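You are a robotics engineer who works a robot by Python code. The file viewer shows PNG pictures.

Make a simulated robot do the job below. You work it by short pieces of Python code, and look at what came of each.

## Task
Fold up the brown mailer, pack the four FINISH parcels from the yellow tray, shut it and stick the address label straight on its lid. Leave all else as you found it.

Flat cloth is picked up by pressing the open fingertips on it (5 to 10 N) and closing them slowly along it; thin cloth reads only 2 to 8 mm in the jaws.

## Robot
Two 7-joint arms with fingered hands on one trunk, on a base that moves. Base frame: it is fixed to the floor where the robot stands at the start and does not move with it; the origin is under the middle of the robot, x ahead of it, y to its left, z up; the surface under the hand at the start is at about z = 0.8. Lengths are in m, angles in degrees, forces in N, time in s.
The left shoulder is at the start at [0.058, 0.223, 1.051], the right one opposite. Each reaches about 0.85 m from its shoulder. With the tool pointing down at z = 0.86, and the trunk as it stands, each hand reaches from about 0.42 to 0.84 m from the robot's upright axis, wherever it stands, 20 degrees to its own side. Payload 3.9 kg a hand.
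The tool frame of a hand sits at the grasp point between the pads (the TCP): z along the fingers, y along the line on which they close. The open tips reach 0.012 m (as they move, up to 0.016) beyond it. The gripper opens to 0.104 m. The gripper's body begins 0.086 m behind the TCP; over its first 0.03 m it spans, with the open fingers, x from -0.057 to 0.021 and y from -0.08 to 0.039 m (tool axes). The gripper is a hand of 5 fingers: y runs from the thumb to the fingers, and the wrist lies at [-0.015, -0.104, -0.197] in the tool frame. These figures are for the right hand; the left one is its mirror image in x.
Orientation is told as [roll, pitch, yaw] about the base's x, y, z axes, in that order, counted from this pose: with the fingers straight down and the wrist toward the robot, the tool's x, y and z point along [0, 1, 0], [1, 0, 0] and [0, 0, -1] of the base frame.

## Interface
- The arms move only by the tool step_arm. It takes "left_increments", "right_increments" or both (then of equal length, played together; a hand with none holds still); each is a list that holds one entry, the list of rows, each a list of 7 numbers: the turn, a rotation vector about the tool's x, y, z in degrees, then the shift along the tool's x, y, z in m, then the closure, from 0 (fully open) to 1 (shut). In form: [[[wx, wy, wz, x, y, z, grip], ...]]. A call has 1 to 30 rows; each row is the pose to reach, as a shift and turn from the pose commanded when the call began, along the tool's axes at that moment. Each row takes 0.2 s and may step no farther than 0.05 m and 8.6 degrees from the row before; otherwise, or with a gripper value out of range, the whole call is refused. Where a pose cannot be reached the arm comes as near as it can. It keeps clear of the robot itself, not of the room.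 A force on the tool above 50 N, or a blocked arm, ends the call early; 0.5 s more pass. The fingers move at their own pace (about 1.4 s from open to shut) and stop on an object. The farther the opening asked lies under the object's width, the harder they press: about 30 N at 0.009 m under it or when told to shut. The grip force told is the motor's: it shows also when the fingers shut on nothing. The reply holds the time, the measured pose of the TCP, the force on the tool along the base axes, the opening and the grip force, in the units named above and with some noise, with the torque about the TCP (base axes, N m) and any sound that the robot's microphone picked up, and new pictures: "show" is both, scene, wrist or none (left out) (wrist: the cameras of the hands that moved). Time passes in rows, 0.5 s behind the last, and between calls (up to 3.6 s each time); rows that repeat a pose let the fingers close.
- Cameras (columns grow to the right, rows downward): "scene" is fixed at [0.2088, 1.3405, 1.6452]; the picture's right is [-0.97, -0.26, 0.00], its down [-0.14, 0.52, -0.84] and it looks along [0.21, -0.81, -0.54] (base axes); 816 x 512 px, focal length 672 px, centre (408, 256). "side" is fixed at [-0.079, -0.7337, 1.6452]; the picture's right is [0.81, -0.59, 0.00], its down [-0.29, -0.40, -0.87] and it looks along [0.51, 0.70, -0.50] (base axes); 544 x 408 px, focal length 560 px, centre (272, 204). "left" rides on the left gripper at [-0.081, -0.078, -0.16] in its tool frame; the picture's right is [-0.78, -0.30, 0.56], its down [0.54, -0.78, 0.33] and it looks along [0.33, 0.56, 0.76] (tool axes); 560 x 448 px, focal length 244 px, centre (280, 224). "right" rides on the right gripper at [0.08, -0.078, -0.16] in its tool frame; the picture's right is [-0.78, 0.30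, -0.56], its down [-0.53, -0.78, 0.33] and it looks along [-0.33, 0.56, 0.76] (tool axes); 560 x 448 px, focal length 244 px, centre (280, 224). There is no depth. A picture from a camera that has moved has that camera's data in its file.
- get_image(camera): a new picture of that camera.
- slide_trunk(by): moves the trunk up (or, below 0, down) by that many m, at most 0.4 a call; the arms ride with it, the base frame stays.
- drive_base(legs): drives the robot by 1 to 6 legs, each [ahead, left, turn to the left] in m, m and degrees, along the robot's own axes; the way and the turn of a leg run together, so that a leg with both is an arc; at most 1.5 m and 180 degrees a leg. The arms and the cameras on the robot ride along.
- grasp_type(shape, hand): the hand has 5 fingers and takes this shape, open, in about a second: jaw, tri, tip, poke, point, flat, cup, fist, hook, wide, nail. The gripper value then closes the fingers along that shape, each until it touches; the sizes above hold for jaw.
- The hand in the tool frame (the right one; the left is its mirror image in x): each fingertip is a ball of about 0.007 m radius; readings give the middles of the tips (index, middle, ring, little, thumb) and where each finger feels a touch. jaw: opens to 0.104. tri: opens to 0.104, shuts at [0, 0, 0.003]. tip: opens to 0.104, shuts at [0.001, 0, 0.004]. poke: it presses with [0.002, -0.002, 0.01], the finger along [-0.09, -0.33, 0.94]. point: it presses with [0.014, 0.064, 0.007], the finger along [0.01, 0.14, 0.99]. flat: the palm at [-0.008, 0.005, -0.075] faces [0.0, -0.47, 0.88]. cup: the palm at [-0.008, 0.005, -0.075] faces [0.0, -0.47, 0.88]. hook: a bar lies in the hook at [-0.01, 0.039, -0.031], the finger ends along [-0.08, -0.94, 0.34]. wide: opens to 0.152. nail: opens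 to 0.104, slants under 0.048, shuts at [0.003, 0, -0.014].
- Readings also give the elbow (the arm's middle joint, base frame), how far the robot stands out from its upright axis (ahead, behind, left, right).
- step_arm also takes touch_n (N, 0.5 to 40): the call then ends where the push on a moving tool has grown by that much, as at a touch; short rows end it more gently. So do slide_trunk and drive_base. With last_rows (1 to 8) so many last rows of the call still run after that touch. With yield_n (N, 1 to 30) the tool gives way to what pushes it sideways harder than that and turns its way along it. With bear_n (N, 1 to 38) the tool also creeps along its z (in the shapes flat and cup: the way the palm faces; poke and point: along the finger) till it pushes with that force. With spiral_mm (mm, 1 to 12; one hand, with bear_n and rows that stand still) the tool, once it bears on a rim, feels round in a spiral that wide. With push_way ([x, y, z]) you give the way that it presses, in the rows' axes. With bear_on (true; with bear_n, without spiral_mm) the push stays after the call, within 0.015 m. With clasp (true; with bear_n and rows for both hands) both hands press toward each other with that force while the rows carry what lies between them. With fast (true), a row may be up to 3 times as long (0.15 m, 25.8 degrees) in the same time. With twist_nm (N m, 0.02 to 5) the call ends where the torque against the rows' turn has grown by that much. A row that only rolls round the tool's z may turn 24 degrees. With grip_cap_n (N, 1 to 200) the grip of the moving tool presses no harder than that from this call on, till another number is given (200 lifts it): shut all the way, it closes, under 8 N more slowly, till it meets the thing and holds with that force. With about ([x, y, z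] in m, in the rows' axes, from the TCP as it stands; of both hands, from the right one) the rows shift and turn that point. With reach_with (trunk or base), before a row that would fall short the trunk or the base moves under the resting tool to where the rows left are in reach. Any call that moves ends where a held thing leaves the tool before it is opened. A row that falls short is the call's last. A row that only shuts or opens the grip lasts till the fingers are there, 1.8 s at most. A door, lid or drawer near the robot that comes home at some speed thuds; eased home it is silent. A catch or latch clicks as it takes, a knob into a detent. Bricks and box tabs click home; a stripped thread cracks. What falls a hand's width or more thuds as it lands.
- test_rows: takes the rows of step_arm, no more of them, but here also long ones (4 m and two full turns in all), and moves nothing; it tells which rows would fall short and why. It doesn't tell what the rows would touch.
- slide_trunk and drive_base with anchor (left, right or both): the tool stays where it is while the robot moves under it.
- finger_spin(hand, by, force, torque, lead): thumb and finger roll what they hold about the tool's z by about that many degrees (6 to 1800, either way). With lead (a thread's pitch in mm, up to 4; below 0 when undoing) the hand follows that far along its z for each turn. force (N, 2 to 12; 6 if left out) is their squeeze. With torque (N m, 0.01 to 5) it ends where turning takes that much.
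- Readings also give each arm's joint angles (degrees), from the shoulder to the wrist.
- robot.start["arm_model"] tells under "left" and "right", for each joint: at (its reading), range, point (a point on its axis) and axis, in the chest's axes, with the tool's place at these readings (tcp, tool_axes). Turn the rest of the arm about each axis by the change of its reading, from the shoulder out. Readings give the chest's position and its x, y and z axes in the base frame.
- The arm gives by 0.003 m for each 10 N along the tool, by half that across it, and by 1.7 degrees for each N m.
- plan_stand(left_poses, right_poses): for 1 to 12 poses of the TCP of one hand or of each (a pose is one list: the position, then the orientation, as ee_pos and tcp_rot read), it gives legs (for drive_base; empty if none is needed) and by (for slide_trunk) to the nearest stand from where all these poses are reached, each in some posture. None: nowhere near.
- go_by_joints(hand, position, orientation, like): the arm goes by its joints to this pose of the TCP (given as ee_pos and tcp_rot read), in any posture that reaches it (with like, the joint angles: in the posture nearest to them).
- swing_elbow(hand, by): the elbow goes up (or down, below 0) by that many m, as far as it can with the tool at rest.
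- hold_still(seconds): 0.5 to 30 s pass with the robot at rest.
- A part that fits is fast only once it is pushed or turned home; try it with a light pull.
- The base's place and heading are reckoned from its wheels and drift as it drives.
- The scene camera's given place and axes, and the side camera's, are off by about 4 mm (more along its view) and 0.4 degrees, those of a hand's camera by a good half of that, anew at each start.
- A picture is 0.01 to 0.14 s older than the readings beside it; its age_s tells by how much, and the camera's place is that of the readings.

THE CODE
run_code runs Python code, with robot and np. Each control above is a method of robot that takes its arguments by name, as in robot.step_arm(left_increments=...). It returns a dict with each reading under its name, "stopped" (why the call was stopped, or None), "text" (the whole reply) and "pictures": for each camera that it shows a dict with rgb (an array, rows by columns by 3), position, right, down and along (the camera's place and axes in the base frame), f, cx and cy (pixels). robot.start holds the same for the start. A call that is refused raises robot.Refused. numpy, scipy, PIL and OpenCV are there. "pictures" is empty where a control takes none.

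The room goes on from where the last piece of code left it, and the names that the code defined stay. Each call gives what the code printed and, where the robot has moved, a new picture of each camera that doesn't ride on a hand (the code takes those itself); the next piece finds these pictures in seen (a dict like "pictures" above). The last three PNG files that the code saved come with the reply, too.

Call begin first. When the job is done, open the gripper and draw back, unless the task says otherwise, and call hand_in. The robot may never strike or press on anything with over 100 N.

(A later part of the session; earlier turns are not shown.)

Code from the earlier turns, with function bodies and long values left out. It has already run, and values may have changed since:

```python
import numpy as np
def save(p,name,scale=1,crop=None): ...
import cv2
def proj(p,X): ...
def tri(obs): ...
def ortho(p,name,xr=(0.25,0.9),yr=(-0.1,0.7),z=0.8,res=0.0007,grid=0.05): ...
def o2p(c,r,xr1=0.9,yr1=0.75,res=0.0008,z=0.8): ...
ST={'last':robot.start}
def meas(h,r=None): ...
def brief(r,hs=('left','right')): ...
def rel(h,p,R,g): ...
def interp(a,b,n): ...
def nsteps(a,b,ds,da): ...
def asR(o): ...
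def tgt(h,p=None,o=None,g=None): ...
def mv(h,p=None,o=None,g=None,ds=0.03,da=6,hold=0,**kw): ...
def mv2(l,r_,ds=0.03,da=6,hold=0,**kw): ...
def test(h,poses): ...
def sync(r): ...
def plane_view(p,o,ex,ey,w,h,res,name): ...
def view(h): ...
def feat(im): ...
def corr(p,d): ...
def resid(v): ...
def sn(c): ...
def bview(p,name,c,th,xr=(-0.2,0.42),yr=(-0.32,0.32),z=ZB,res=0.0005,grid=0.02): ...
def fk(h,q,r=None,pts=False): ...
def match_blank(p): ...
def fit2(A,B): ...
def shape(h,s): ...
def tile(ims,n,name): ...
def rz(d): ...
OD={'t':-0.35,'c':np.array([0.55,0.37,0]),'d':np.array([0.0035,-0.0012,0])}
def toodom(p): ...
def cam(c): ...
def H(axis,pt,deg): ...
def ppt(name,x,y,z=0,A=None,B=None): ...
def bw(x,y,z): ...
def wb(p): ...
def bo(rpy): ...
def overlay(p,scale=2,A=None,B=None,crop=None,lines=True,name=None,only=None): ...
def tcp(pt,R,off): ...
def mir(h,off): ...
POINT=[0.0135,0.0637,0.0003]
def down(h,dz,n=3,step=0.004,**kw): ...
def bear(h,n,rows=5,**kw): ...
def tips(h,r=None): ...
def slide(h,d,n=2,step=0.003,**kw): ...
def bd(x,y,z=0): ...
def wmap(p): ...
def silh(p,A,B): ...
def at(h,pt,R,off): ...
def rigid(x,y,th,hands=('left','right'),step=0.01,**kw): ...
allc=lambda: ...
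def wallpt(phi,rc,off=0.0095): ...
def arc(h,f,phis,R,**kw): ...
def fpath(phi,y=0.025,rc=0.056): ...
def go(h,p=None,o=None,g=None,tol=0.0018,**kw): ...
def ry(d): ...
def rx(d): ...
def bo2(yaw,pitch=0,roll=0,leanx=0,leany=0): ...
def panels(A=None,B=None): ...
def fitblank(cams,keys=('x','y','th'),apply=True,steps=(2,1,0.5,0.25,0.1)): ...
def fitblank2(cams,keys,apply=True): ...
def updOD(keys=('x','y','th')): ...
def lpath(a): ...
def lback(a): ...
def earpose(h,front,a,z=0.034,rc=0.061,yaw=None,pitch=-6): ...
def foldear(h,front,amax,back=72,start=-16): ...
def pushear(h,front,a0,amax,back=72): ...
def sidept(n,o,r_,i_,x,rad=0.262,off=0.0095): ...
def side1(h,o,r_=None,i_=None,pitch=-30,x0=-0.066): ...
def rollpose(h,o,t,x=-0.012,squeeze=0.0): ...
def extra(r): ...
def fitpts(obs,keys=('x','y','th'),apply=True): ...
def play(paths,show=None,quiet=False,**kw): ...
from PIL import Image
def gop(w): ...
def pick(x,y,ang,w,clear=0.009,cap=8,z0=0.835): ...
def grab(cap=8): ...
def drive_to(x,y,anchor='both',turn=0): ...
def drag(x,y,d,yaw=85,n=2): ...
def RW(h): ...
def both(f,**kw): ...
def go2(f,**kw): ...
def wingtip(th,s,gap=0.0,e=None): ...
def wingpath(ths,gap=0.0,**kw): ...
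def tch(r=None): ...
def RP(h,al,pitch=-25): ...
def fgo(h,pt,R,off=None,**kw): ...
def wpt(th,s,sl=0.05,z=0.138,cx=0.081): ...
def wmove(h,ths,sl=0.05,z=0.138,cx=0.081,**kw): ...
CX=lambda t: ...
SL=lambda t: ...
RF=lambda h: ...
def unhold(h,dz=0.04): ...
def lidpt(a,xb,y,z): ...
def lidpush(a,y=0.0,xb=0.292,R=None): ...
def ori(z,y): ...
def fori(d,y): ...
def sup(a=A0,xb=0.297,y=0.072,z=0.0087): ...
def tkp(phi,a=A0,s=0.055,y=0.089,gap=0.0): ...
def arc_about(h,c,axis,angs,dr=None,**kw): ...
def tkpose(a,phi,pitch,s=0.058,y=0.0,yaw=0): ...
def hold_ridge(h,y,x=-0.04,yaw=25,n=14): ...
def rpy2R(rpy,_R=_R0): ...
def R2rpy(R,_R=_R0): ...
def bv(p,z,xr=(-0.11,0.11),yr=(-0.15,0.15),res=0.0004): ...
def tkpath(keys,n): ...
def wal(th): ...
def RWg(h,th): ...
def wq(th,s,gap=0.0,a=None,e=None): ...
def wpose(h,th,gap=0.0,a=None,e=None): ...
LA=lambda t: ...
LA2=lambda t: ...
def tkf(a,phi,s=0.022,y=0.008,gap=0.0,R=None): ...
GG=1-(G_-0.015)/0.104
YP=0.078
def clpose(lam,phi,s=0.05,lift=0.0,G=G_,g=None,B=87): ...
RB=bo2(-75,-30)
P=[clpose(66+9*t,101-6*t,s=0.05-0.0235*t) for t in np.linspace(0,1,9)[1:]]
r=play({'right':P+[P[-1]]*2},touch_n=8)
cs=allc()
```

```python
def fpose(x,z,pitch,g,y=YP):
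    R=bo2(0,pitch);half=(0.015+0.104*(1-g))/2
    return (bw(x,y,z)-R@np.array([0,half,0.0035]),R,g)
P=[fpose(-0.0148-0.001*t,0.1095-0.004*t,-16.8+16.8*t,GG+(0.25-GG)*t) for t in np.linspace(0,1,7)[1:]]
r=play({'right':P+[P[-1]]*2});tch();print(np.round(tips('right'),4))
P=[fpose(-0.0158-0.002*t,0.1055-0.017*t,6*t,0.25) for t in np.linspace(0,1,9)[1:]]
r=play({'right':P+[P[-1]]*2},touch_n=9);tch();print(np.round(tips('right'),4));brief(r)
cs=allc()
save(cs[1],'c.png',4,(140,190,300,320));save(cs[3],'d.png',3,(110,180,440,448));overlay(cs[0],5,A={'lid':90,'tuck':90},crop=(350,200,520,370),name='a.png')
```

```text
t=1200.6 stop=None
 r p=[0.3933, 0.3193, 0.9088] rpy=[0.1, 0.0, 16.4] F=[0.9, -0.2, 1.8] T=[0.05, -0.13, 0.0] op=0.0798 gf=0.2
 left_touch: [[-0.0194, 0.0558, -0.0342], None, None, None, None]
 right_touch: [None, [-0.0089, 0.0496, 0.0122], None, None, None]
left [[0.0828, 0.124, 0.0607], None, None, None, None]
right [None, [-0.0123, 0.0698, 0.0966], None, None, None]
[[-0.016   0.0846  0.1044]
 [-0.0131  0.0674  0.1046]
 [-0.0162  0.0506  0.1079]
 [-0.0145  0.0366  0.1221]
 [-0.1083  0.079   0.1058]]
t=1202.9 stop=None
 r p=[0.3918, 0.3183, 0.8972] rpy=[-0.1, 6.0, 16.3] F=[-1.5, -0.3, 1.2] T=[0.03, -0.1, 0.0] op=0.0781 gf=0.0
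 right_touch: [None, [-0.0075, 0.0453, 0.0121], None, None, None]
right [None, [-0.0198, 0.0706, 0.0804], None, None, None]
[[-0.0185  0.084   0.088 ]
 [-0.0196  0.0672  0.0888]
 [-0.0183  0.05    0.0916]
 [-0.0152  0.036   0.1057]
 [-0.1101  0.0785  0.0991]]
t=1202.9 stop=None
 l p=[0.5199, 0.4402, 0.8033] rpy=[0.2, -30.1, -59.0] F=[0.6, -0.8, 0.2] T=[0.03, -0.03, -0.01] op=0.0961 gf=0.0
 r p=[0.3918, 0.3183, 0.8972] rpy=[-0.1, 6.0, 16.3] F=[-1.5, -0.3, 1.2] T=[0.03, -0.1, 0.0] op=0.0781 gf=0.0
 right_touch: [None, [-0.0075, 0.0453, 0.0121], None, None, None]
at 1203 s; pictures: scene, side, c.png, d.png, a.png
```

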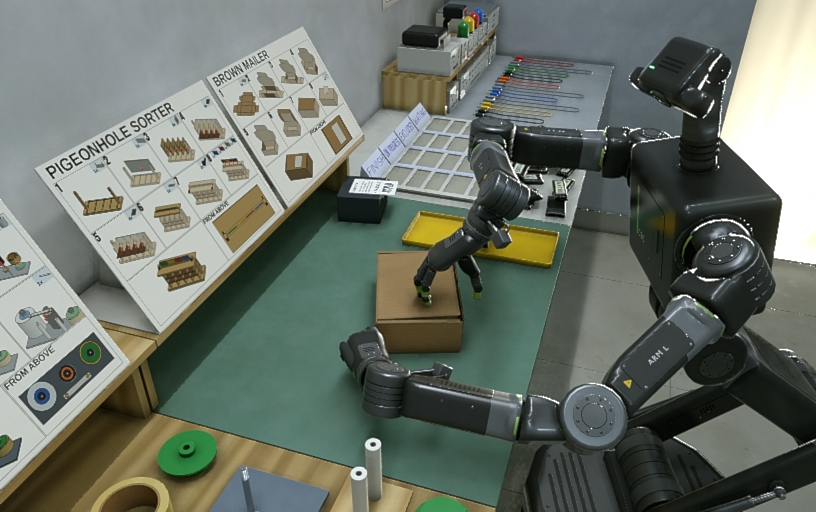

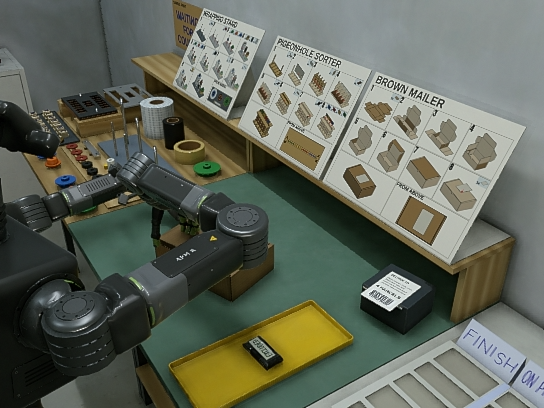

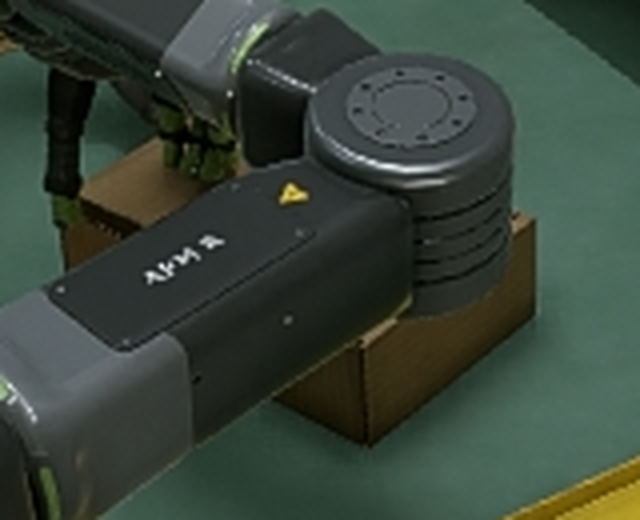

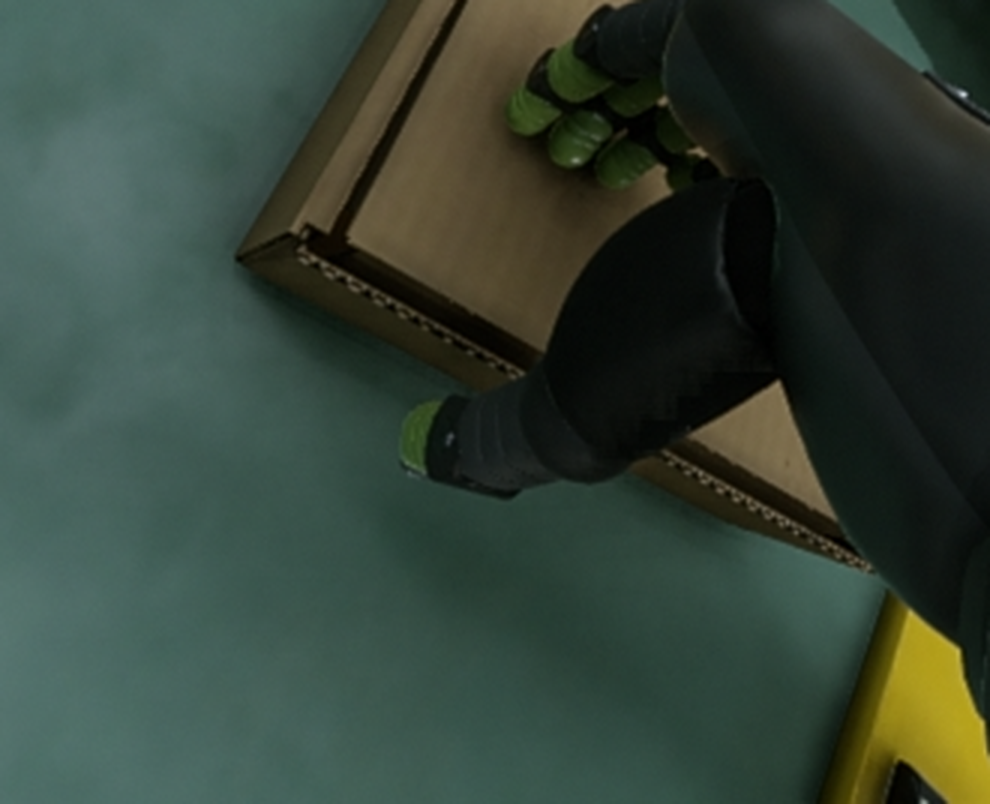

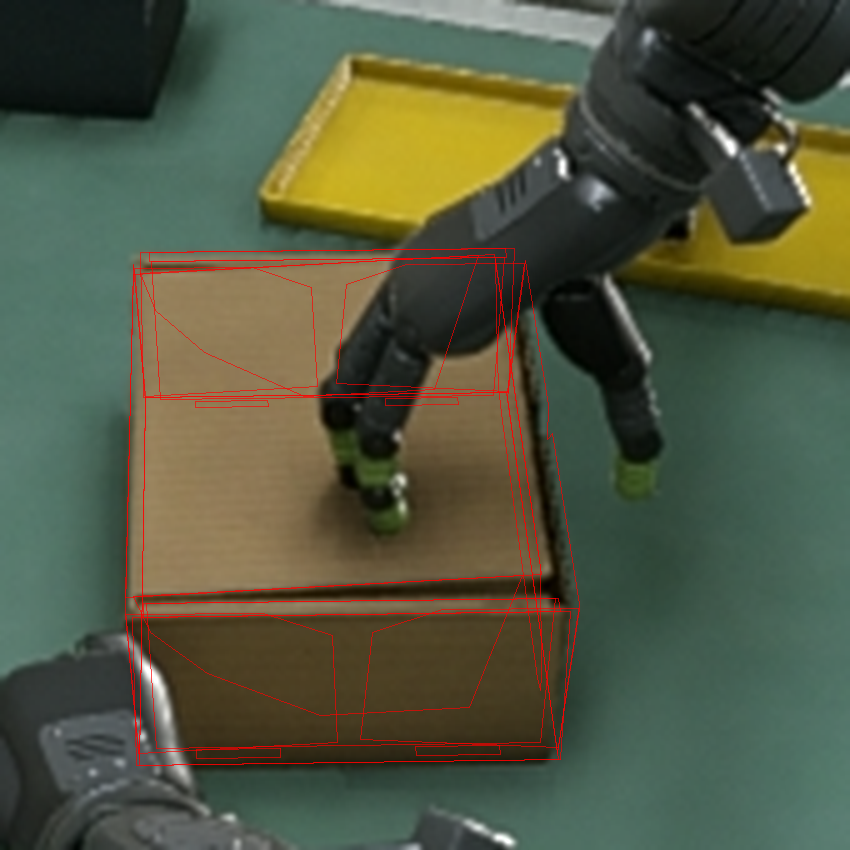

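```python
for z in (0.086,0.084,0.082):
    P=[fpose(-0.0178,z,6,0.25)]
    r=play({'right':P*4},touch_n=6,quiet=True);print(z,r['right_wrist_force'],r['stopped'],np.round(tips('right')[:2],4).tolist())
    if r['stopped'] or r['right_wrist_force'][2]>6: break
tch()
cs=allc()
save(cs[2],'c.png',2);save(cs[3],'d.png',3,(110,180,440,448));save(cs[0],'a.png',5,(350,200,520,370))
```

```text
0.086 [-1.2, 0.0, 1.4] None [[-0.018, 0.0856, 0.0859], [-0.0177, 0.0689, 0.087]]
0.084 [-0.4, 0.7, 0.3] None [[-0.0182, 0.084, 0.0832], [-0.0159, 0.067, 0.0838]]
0.082 [0.1, 0.1, 1.1] None [[-0.0186, 0.0823, 0.082], [-0.0187, 0.0657, 0.0815]]
right [None, [-0.0183, 0.0686, 0.0742], None, None, None]
at 1206 s; pictures: scene, side, c.png, d.png, a.png
```

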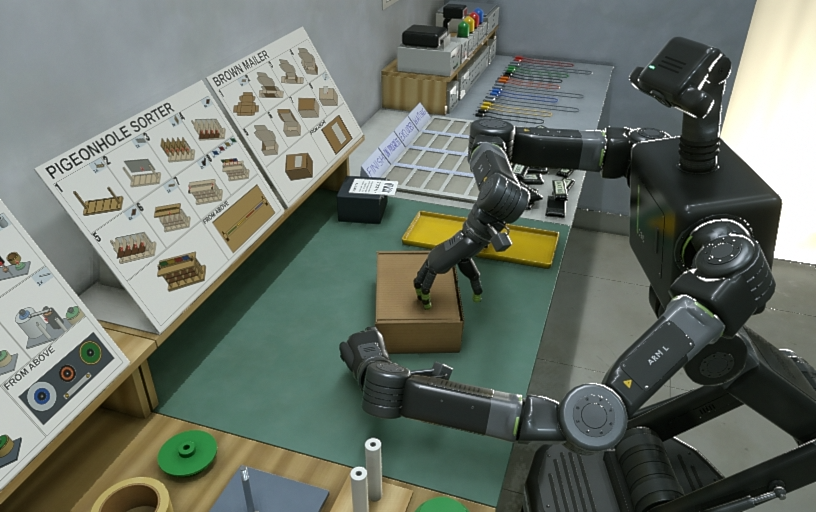

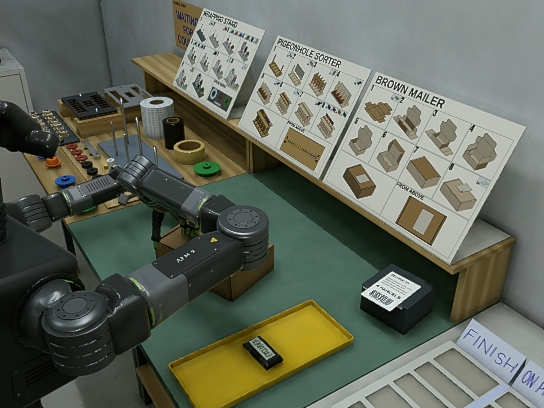

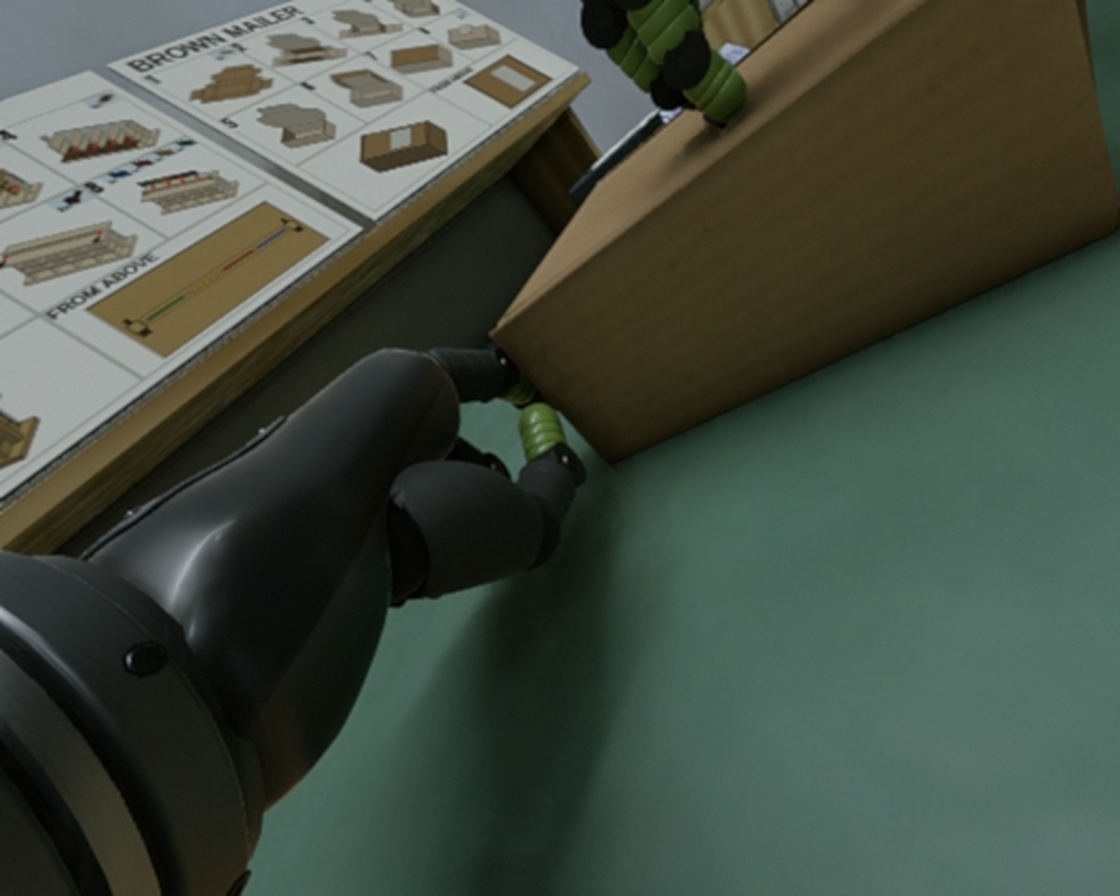

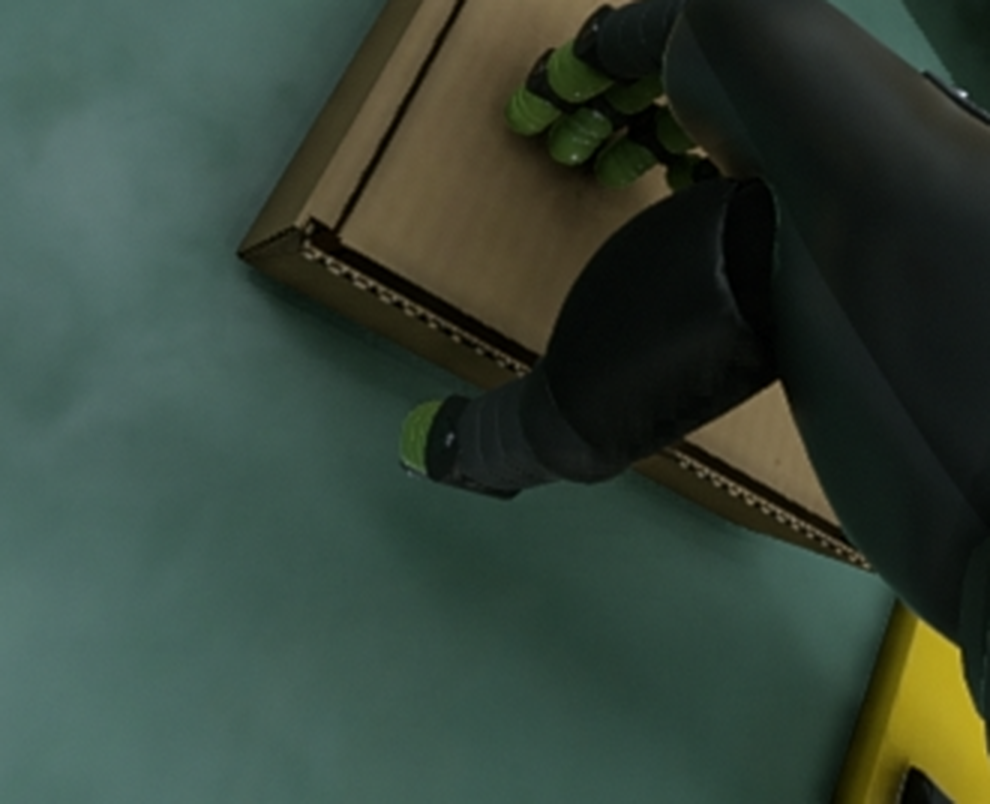

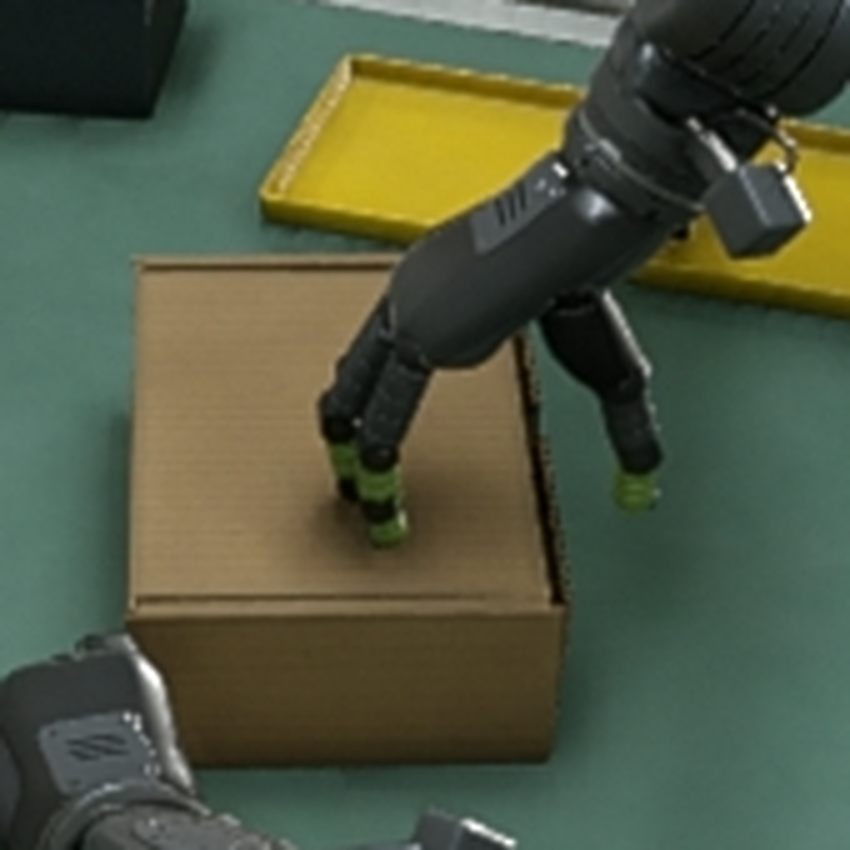

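```python
for z in (0.0805,0.079,0.0775):
    P=[fpose(-0.0178,z,6,0.25)]
    r=play({'right':P*4},touch_n=6,quiet=True);print(z,r['right_wrist_force'],r['stopped'],np.round(tips('right')[:2],4).tolist())
    if r['stopped'] or r['right_wrist_force'][2]>4: break
r=robot.hold_still(seconds=3);ST['last']=r;print(r['right_wrist_force']);tch()
c0=cam('scene')
P=[fpose(-0.0178,zz,6,0.25) for zz in np.arange(z+0.002,0.1,0.002)]+[fpose(-0.0178,zz,6,0.25) for zz in (0.105,0.115,0.13,0.13)]
r=play({'right':P});tch()
cs=allc()
save(cs[2],'c.png',2);save(c0,'d.png',5,(350,200,520,370));save(cs[0],'a.png',5,(350,200,520,370))
```

```text
0.0805 [-0.7, 0.2, 2.6] None [[-0.0191, 0.0843, 0.0813], [-0.0191, 0.0677, 0.0808]]
0.079 [-0.6, -0.7, 3.8] None [[-0.018, 0.0841, 0.0803], [-0.0181, 0.0675, 0.0799]]
0.0775 [-0.1, 0.3, 7.2] None [[-0.0177, 0.084, 0.0803], [-0.0184, 0.0666, 0.0806]]
[-2.1, -0.3, 7.3]
right [None, [-0.0183, 0.071, 0.0729], None, None, None]
t=1215.3 stop=None
 r p=[0.3932, 0.3182, 0.9394] rpy=[-0.2, 6.0, 16.3] F=[0.1, -0.3, 0.7] T=[-0.01, 0.02, -0.01] op=0.0784 gf=0.1
at 1215 s; pictures: scene, side, c.png, d.png, a.png
```

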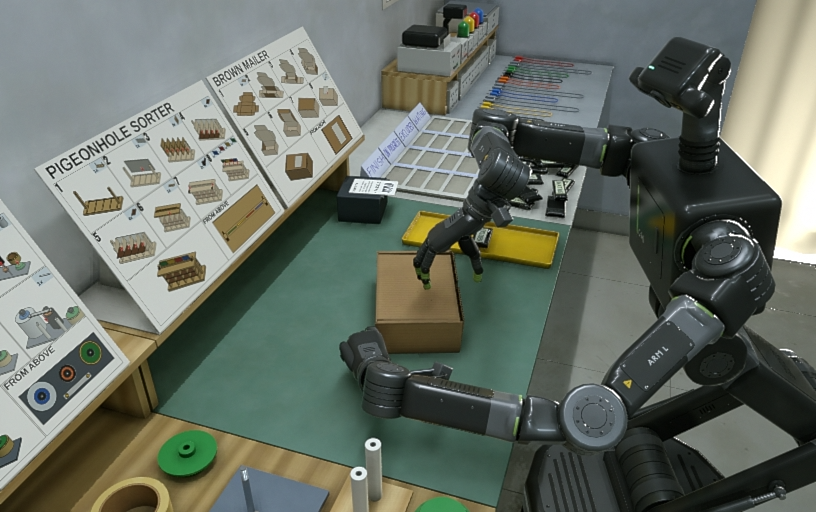

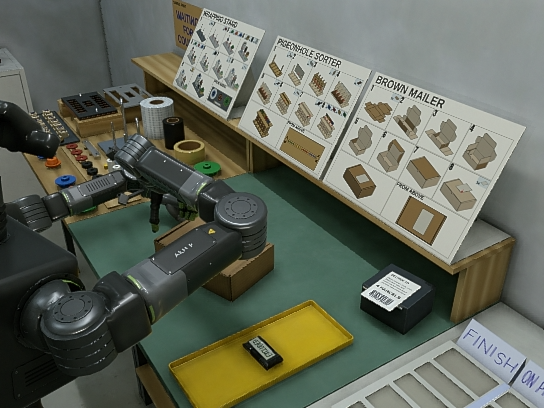

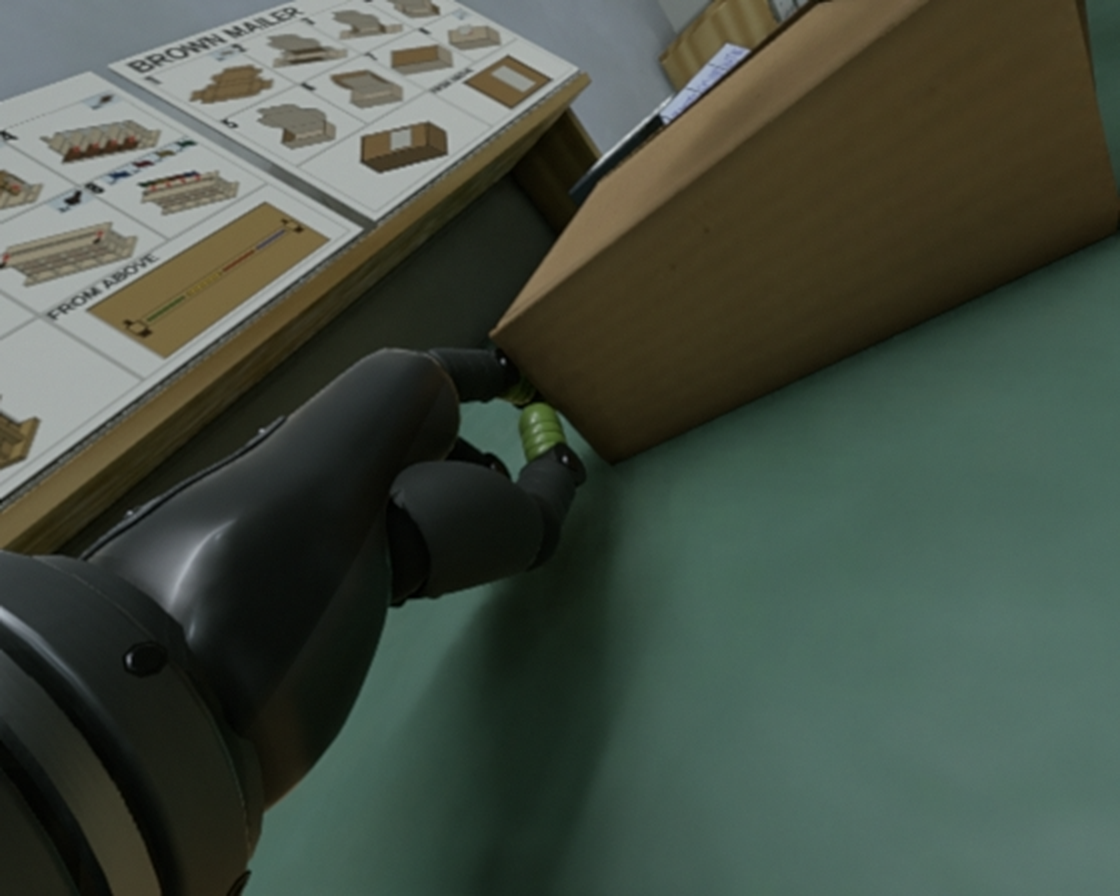

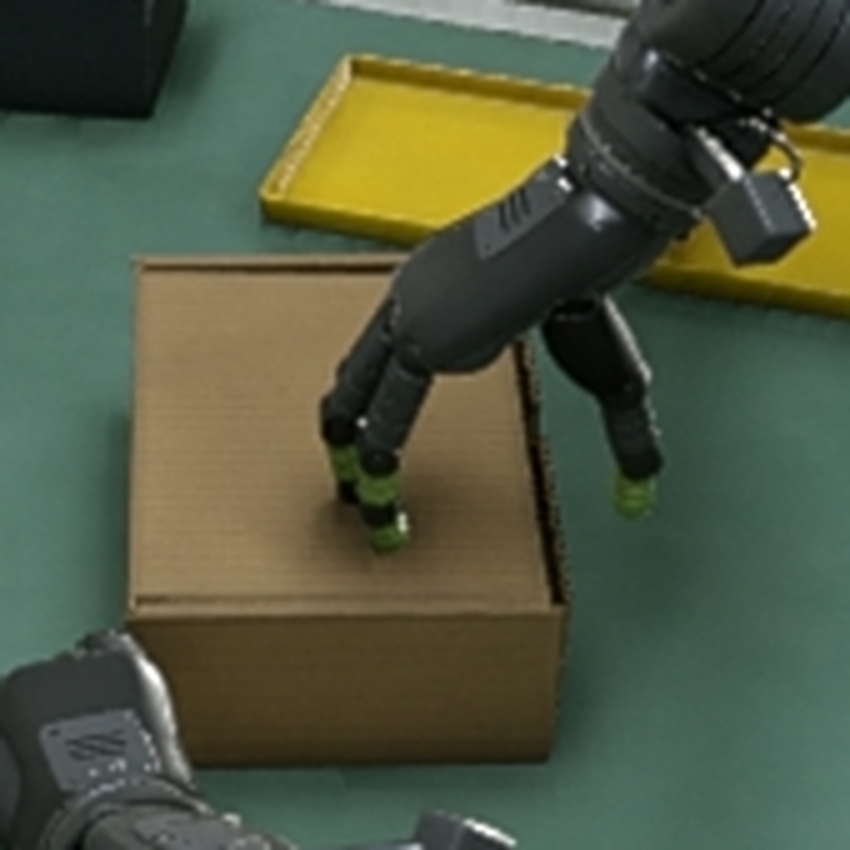

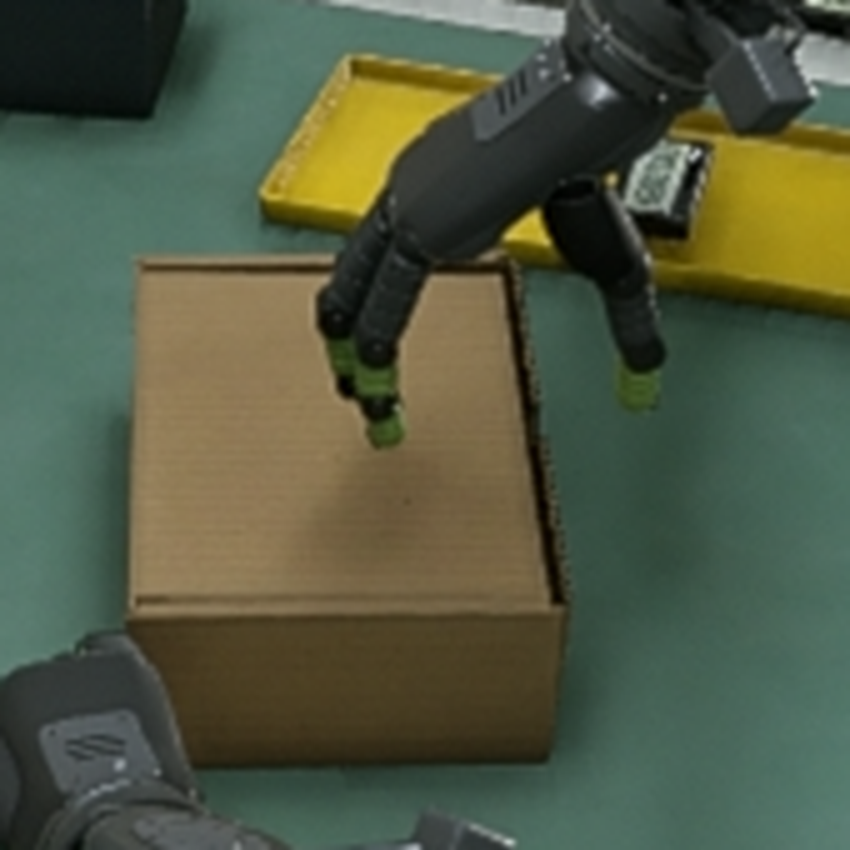

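```python
r=mv('left',at('left',(0.110,0.112,0.04),RB,POINT),RB,ds=0.006,quiet=True)
r=fgo('left',(0.112,0.125,0.16),RB,quiet=True)
r=fgo('left',(0.0,0.17,0.22),bo2(-55,-20));print(r['left_elbow'])
r=go('right',bw(-0.06,0.0,0.2),bo2(0,-10),0);print(r['right_elbow'])
r=robot.slide_trunk(by=0.1);sync(r);brief(r)
r=robot.swing_elbow(hand='right',by=-0.2);sync(r);print(r['right_elbow'],r['right_joint angles'])
cs=allc()
save(cs[2],'c.png',2);save(cs[3],'d.png',2);save(cs[1],'a.png',6,(320,60,544,280))
```

```text
t=1220.6 stop=None
 l p=[0.3875, 0.4735, 0.9977] rpy=[0.1, -19.9, -38.9] F=[-0.6, -0.4, -0.2] T=[0.04, -0.03, 0.0] op=0.0961 gf=0.0
[0.0091, 0.6873, 1.0232]
t=1222.6 stop=None
 r p=[0.4168, 0.2433, 0.9999] rpy=[0.1, -10.1, 16.3] F=[0.4, -0.1, -0.4] T=[0.0, -0.02, 0.0] op=0.0977 gf=0.1
[0.3744, -0.097, 1.1264]
t=1224.5 stop=None
 l p=[0.3877, 0.4721, 1.0983] rpy=[-0.1, -20.1, -38.7] F=[0.6, 0.2, -0.3] T=[0.02, 0.01, -0.01] op=0.0961 gf=0.0
 r p=[0.4167, 0.2445, 1.0982] rpy=[-0.4, -9.5, 16.3] F=[0.3, 0.4, 0.5] T=[0.0, -0.01, 0.01] op=0.0977 gf=0.2
[0.3407, -0.0485, 1.0954] [77.5, 12.7, -52.2, 111.1, 33.7, -115.1, 61.7]
at 1226 s; pictures: scene, side, c.png, d.png, a.png
```

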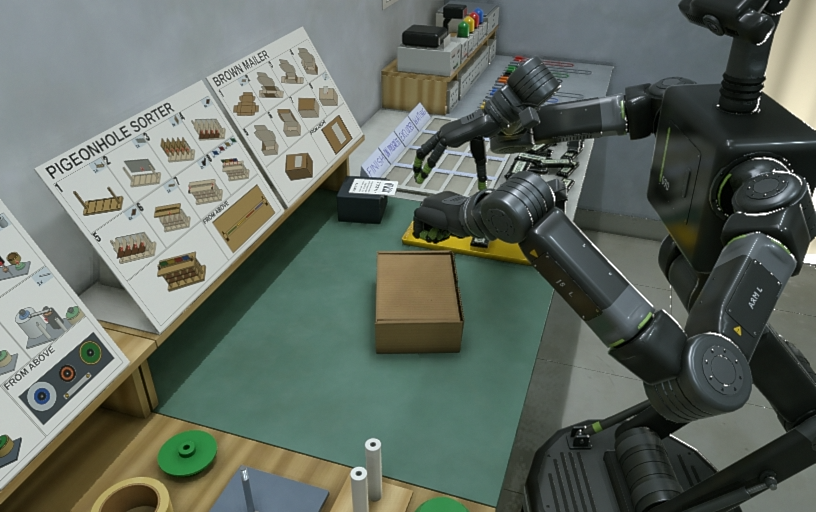

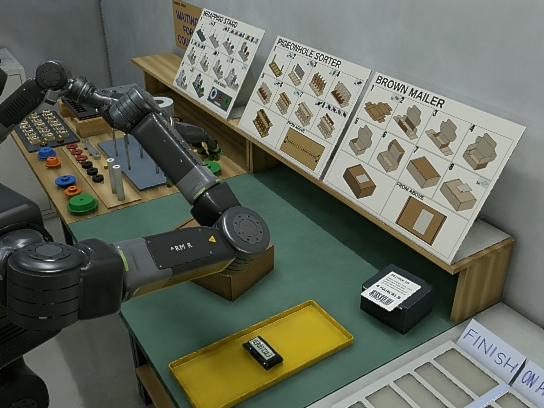

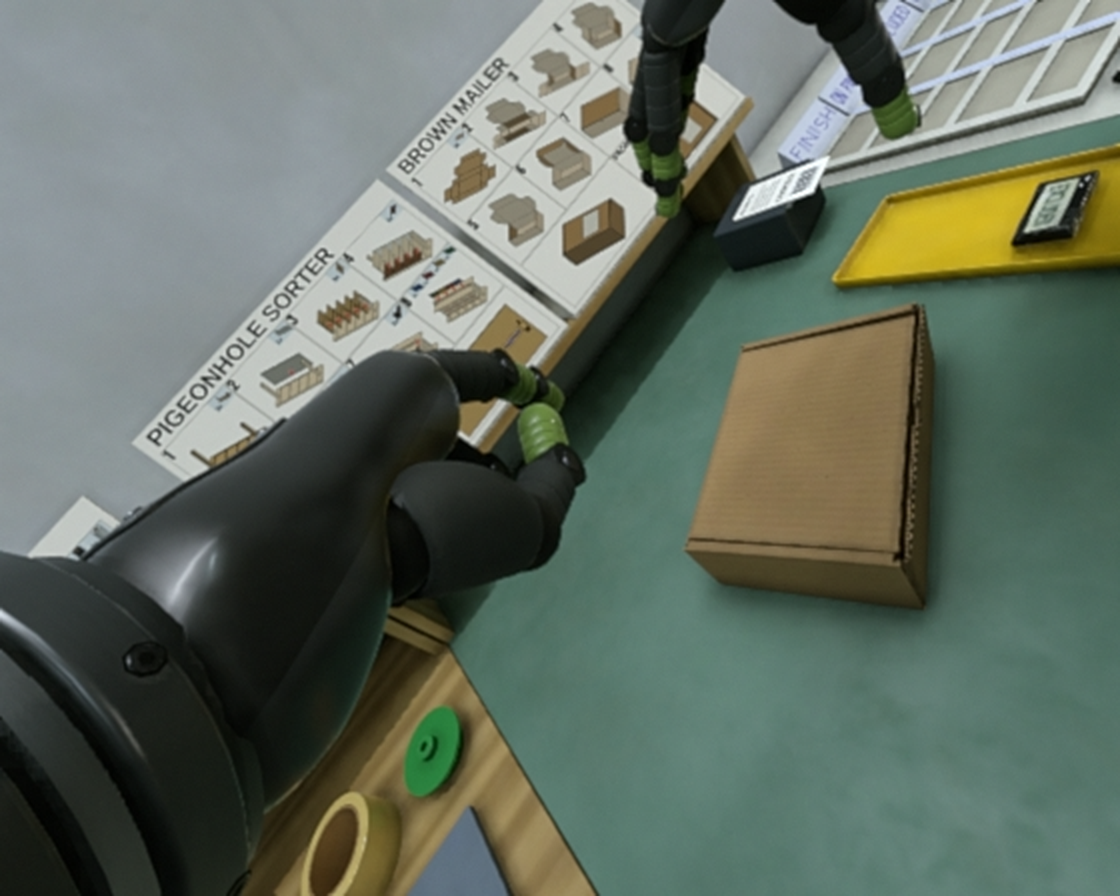

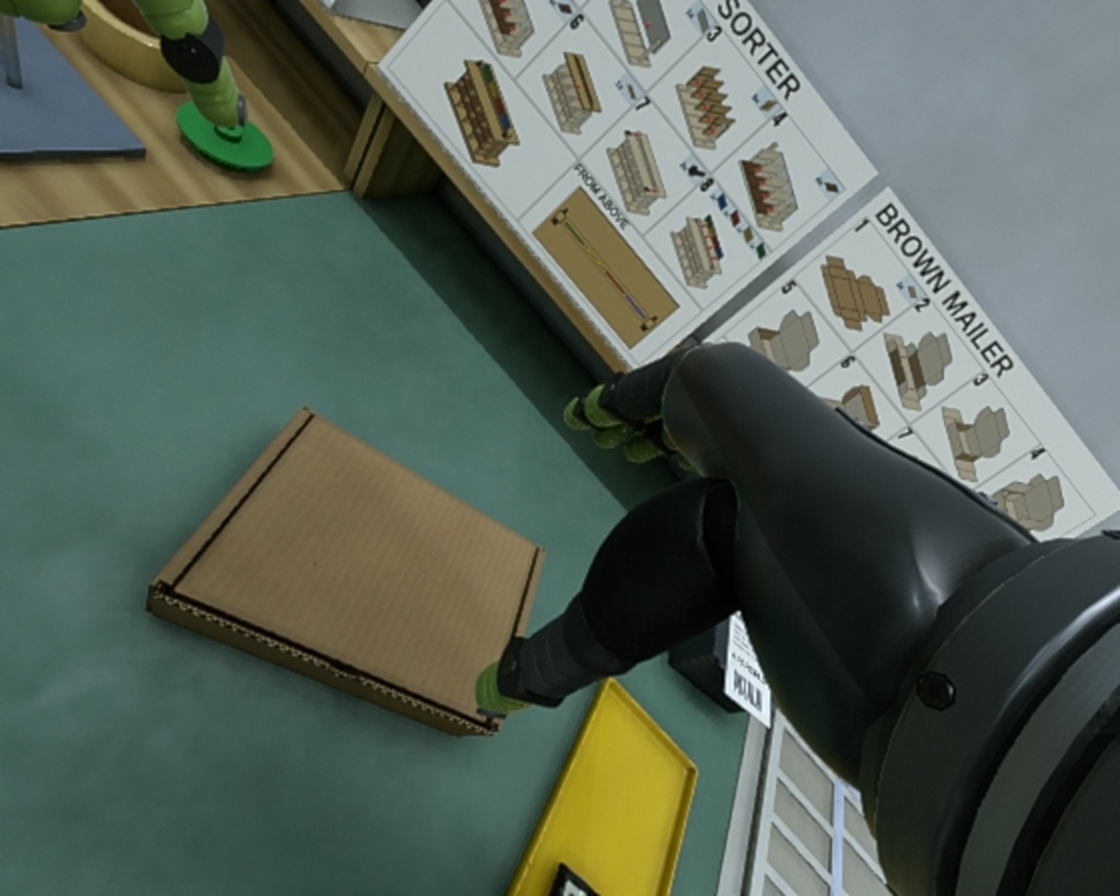

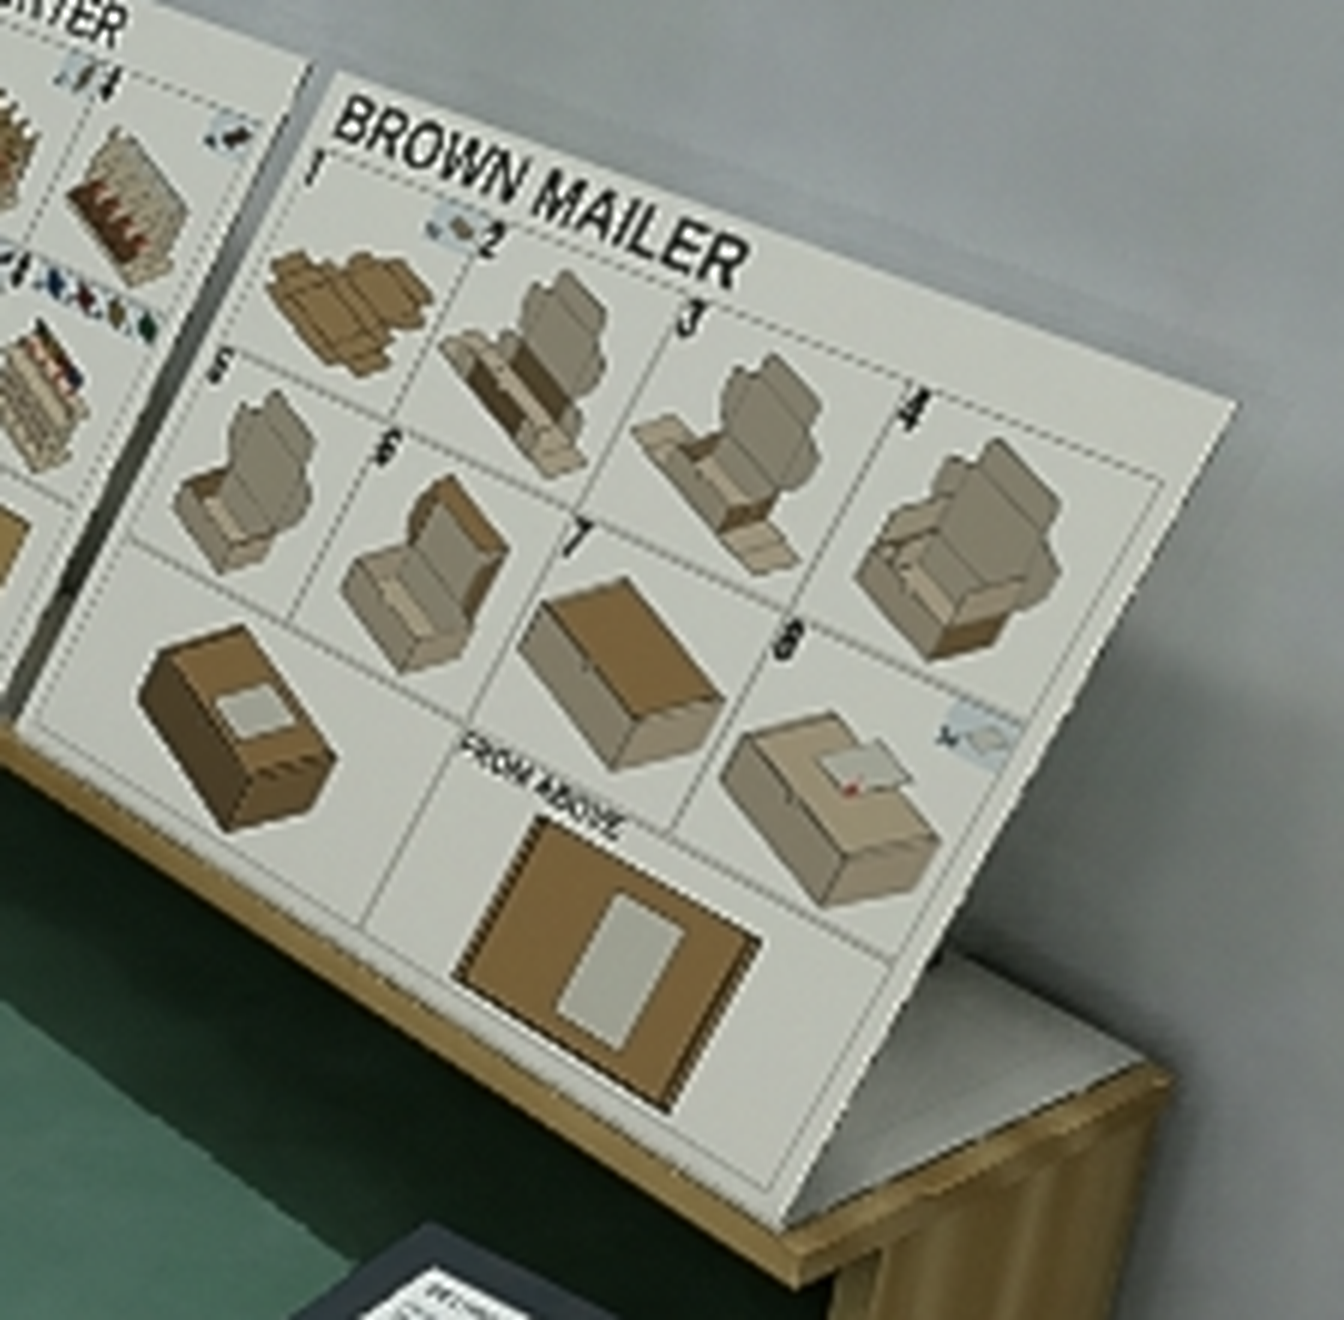

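```python
print(OD)
def avgcam(c,n=6):
    ps=[cam(c) for _ in range(n)];p=dict(ps[-1]);p['rgb']=np.mean([q['rgb'].astype(float) for q in ps],0).round().astype(np.uint8);return p
sc=avgcam('scene');sd=avgcam('side')
save(sc,'a.png',12,(330,165,410,230));save(sd,'b.png',11,(350,255,440,340))
```

```text
{'t': -0.35, 'c': array([0.55, 0.37, 0.  ]), 'd': array([-0.002, -0.004,  0.   ])}
at 1229 s; pictures: a.png, b.png
```

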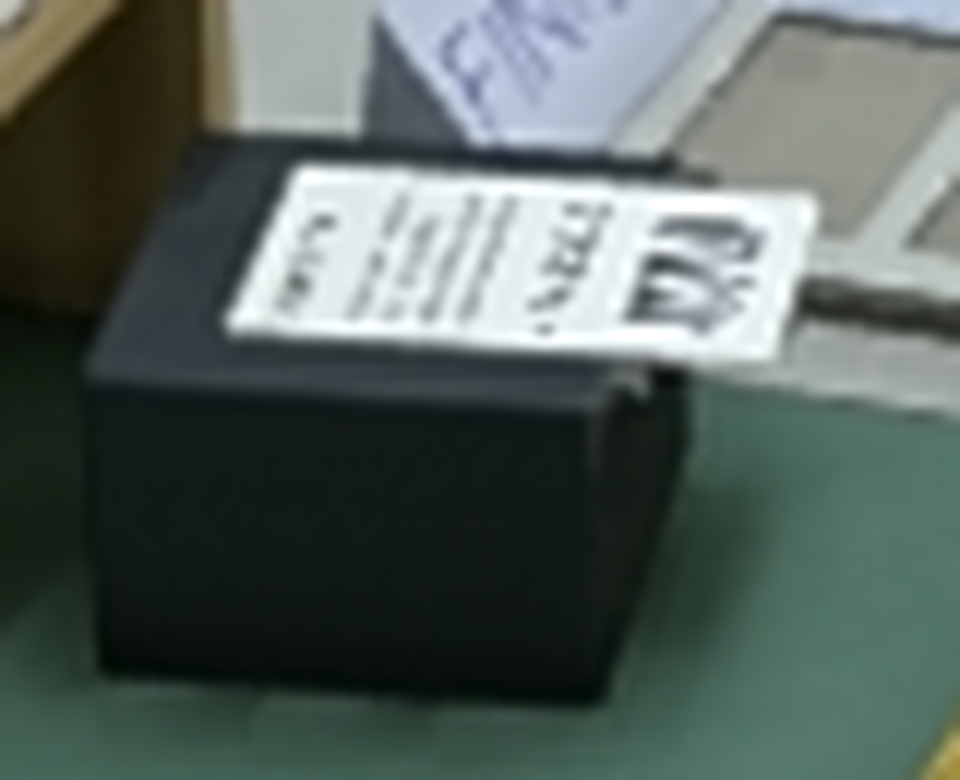

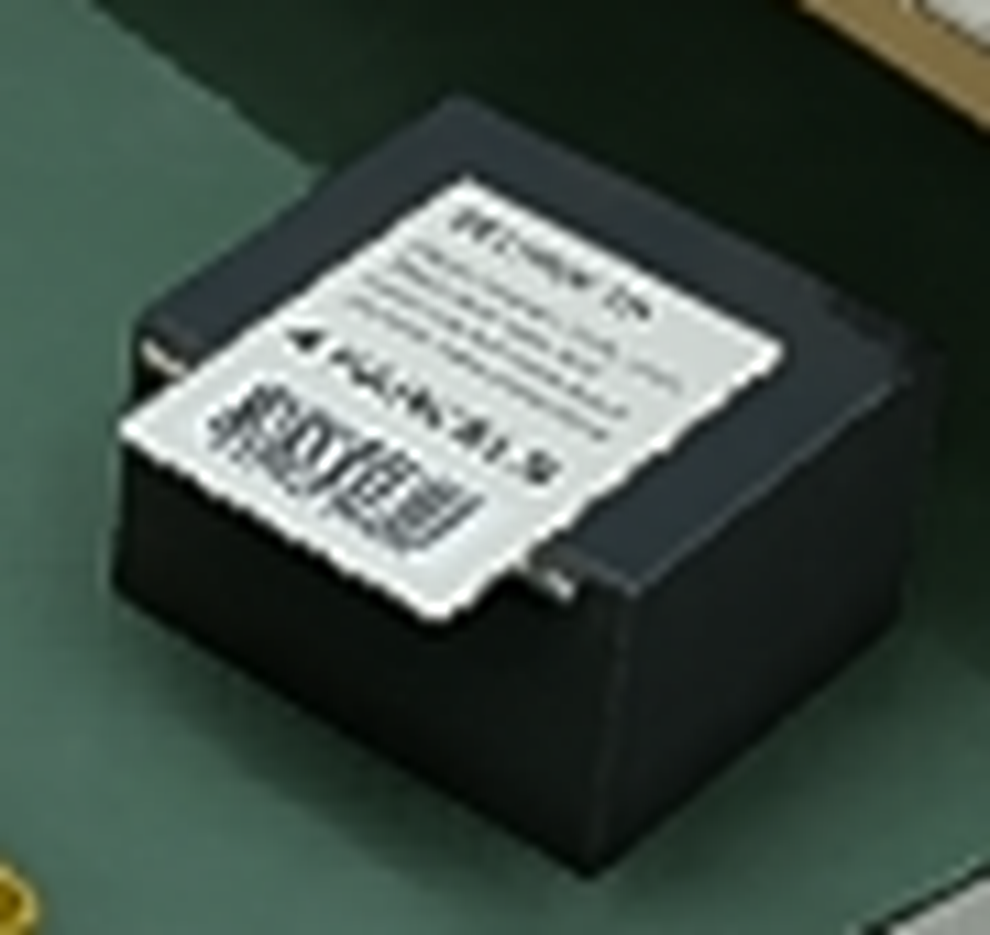

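```python
def s1(u,v): return (sc,330+u/12,165+v/12)
def s2(u,v): return (sd,350+u/11,255+v/11)
LP={'farL':((222,332),(465,176)),'farR':((298,164),(790,348)),'nearL':((778,362),(116,430)),'nearR':((822,196),(438,626)),
    'dFL':((85,378),(456,90)),'dNL':((603,410),(135,322)),'dNR':((680,158),(635,592)),'dFR':((190,133),(945,352)),'bNL':((608,705),(112,590)),'barL':((635,385),(145,347))}
LW={}
for k,(a,b) in LP.items():
    X,e=tri([s1(*a),s2(*b)]);LW[k]=X;print(k,np.round(X,4),e)
print('len',np.linalg.norm(LW['farL']-LW['nearL']),np.linalg.norm(LW['farR']-LW['nearR']),'wid',np.linalg.norm(LW['farL']-LW['farR']),np.linalg.norm(LW['nearL']-LW['nearR']))
d=(LW['farL']+LW['farR']-LW['nearL']-LW['nearR'])/2;print('dir',np.degrees(np.arctan2(d[1],d[0])))
# sheet
src=np.float32([[338,70],[1238,402],[783,1232],[14,725]])/6+np.float32([320,60])
W,Hh=1200,1200
M=cv2.getPerspectiveTransform((src-0.5).astype('float32'),np.float32([[0,0],[W,0],[W,Hh],[0,Hh]]))
im=cv2.warpPerspective(sd['rgb'],M,(W,Hh),flags=cv2.INTER_CUBIC);Image.fromarray(im).save('a.png')
```

```text
farL [ 0.7395 -0.0794  0.8762] [array([-0.2, -0.2]), array([-0.2,  0.2])]
farR [ 0.7488 -0.1571  0.877 ] [array([-0.1, -0.2]), array([-0.1,  0.1])]
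nearL [ 0.6238 -0.0958  0.8768] [array([-0.2, -0.2]), array([-0.3,  0.3])]
nearR [ 0.6343 -0.1716  0.8763] [array([0.2, 0.2]), array([ 0.2, -0.3])]
dFL [ 0.7616 -0.0562  0.8744] [array([-0.2, -0.3]), array([-0.3,  0.3])]
dNL [ 0.6539 -0.0711  0.8737] [array([-0.1, -0.1]), array([-0.1,  0.1])]
dNR [ 0.6712 -0.1862  0.8746] [array([-0.1, -0.1]), array([-0.1,  0.1])]
dFR [ 0.7785 -0.1726  0.8727] [array([0.1, 0.1]), array([ 0.1, -0.2])]
bNL [ 0.6545 -0.0714  0.8039] [array([-0.2, -0.2]), array([-0.2,  0.2])]
barL [ 0.649  -0.0793  0.8756] [array([0.1, 0. ]), array([ 0.1, -0.1])]
len 0.11677778499969198 0.11536336565200704 wid 0.07820214708833267 0.0765650059887766
dir 7.6578487134533555
at 1229 s; pictures: a.png
```

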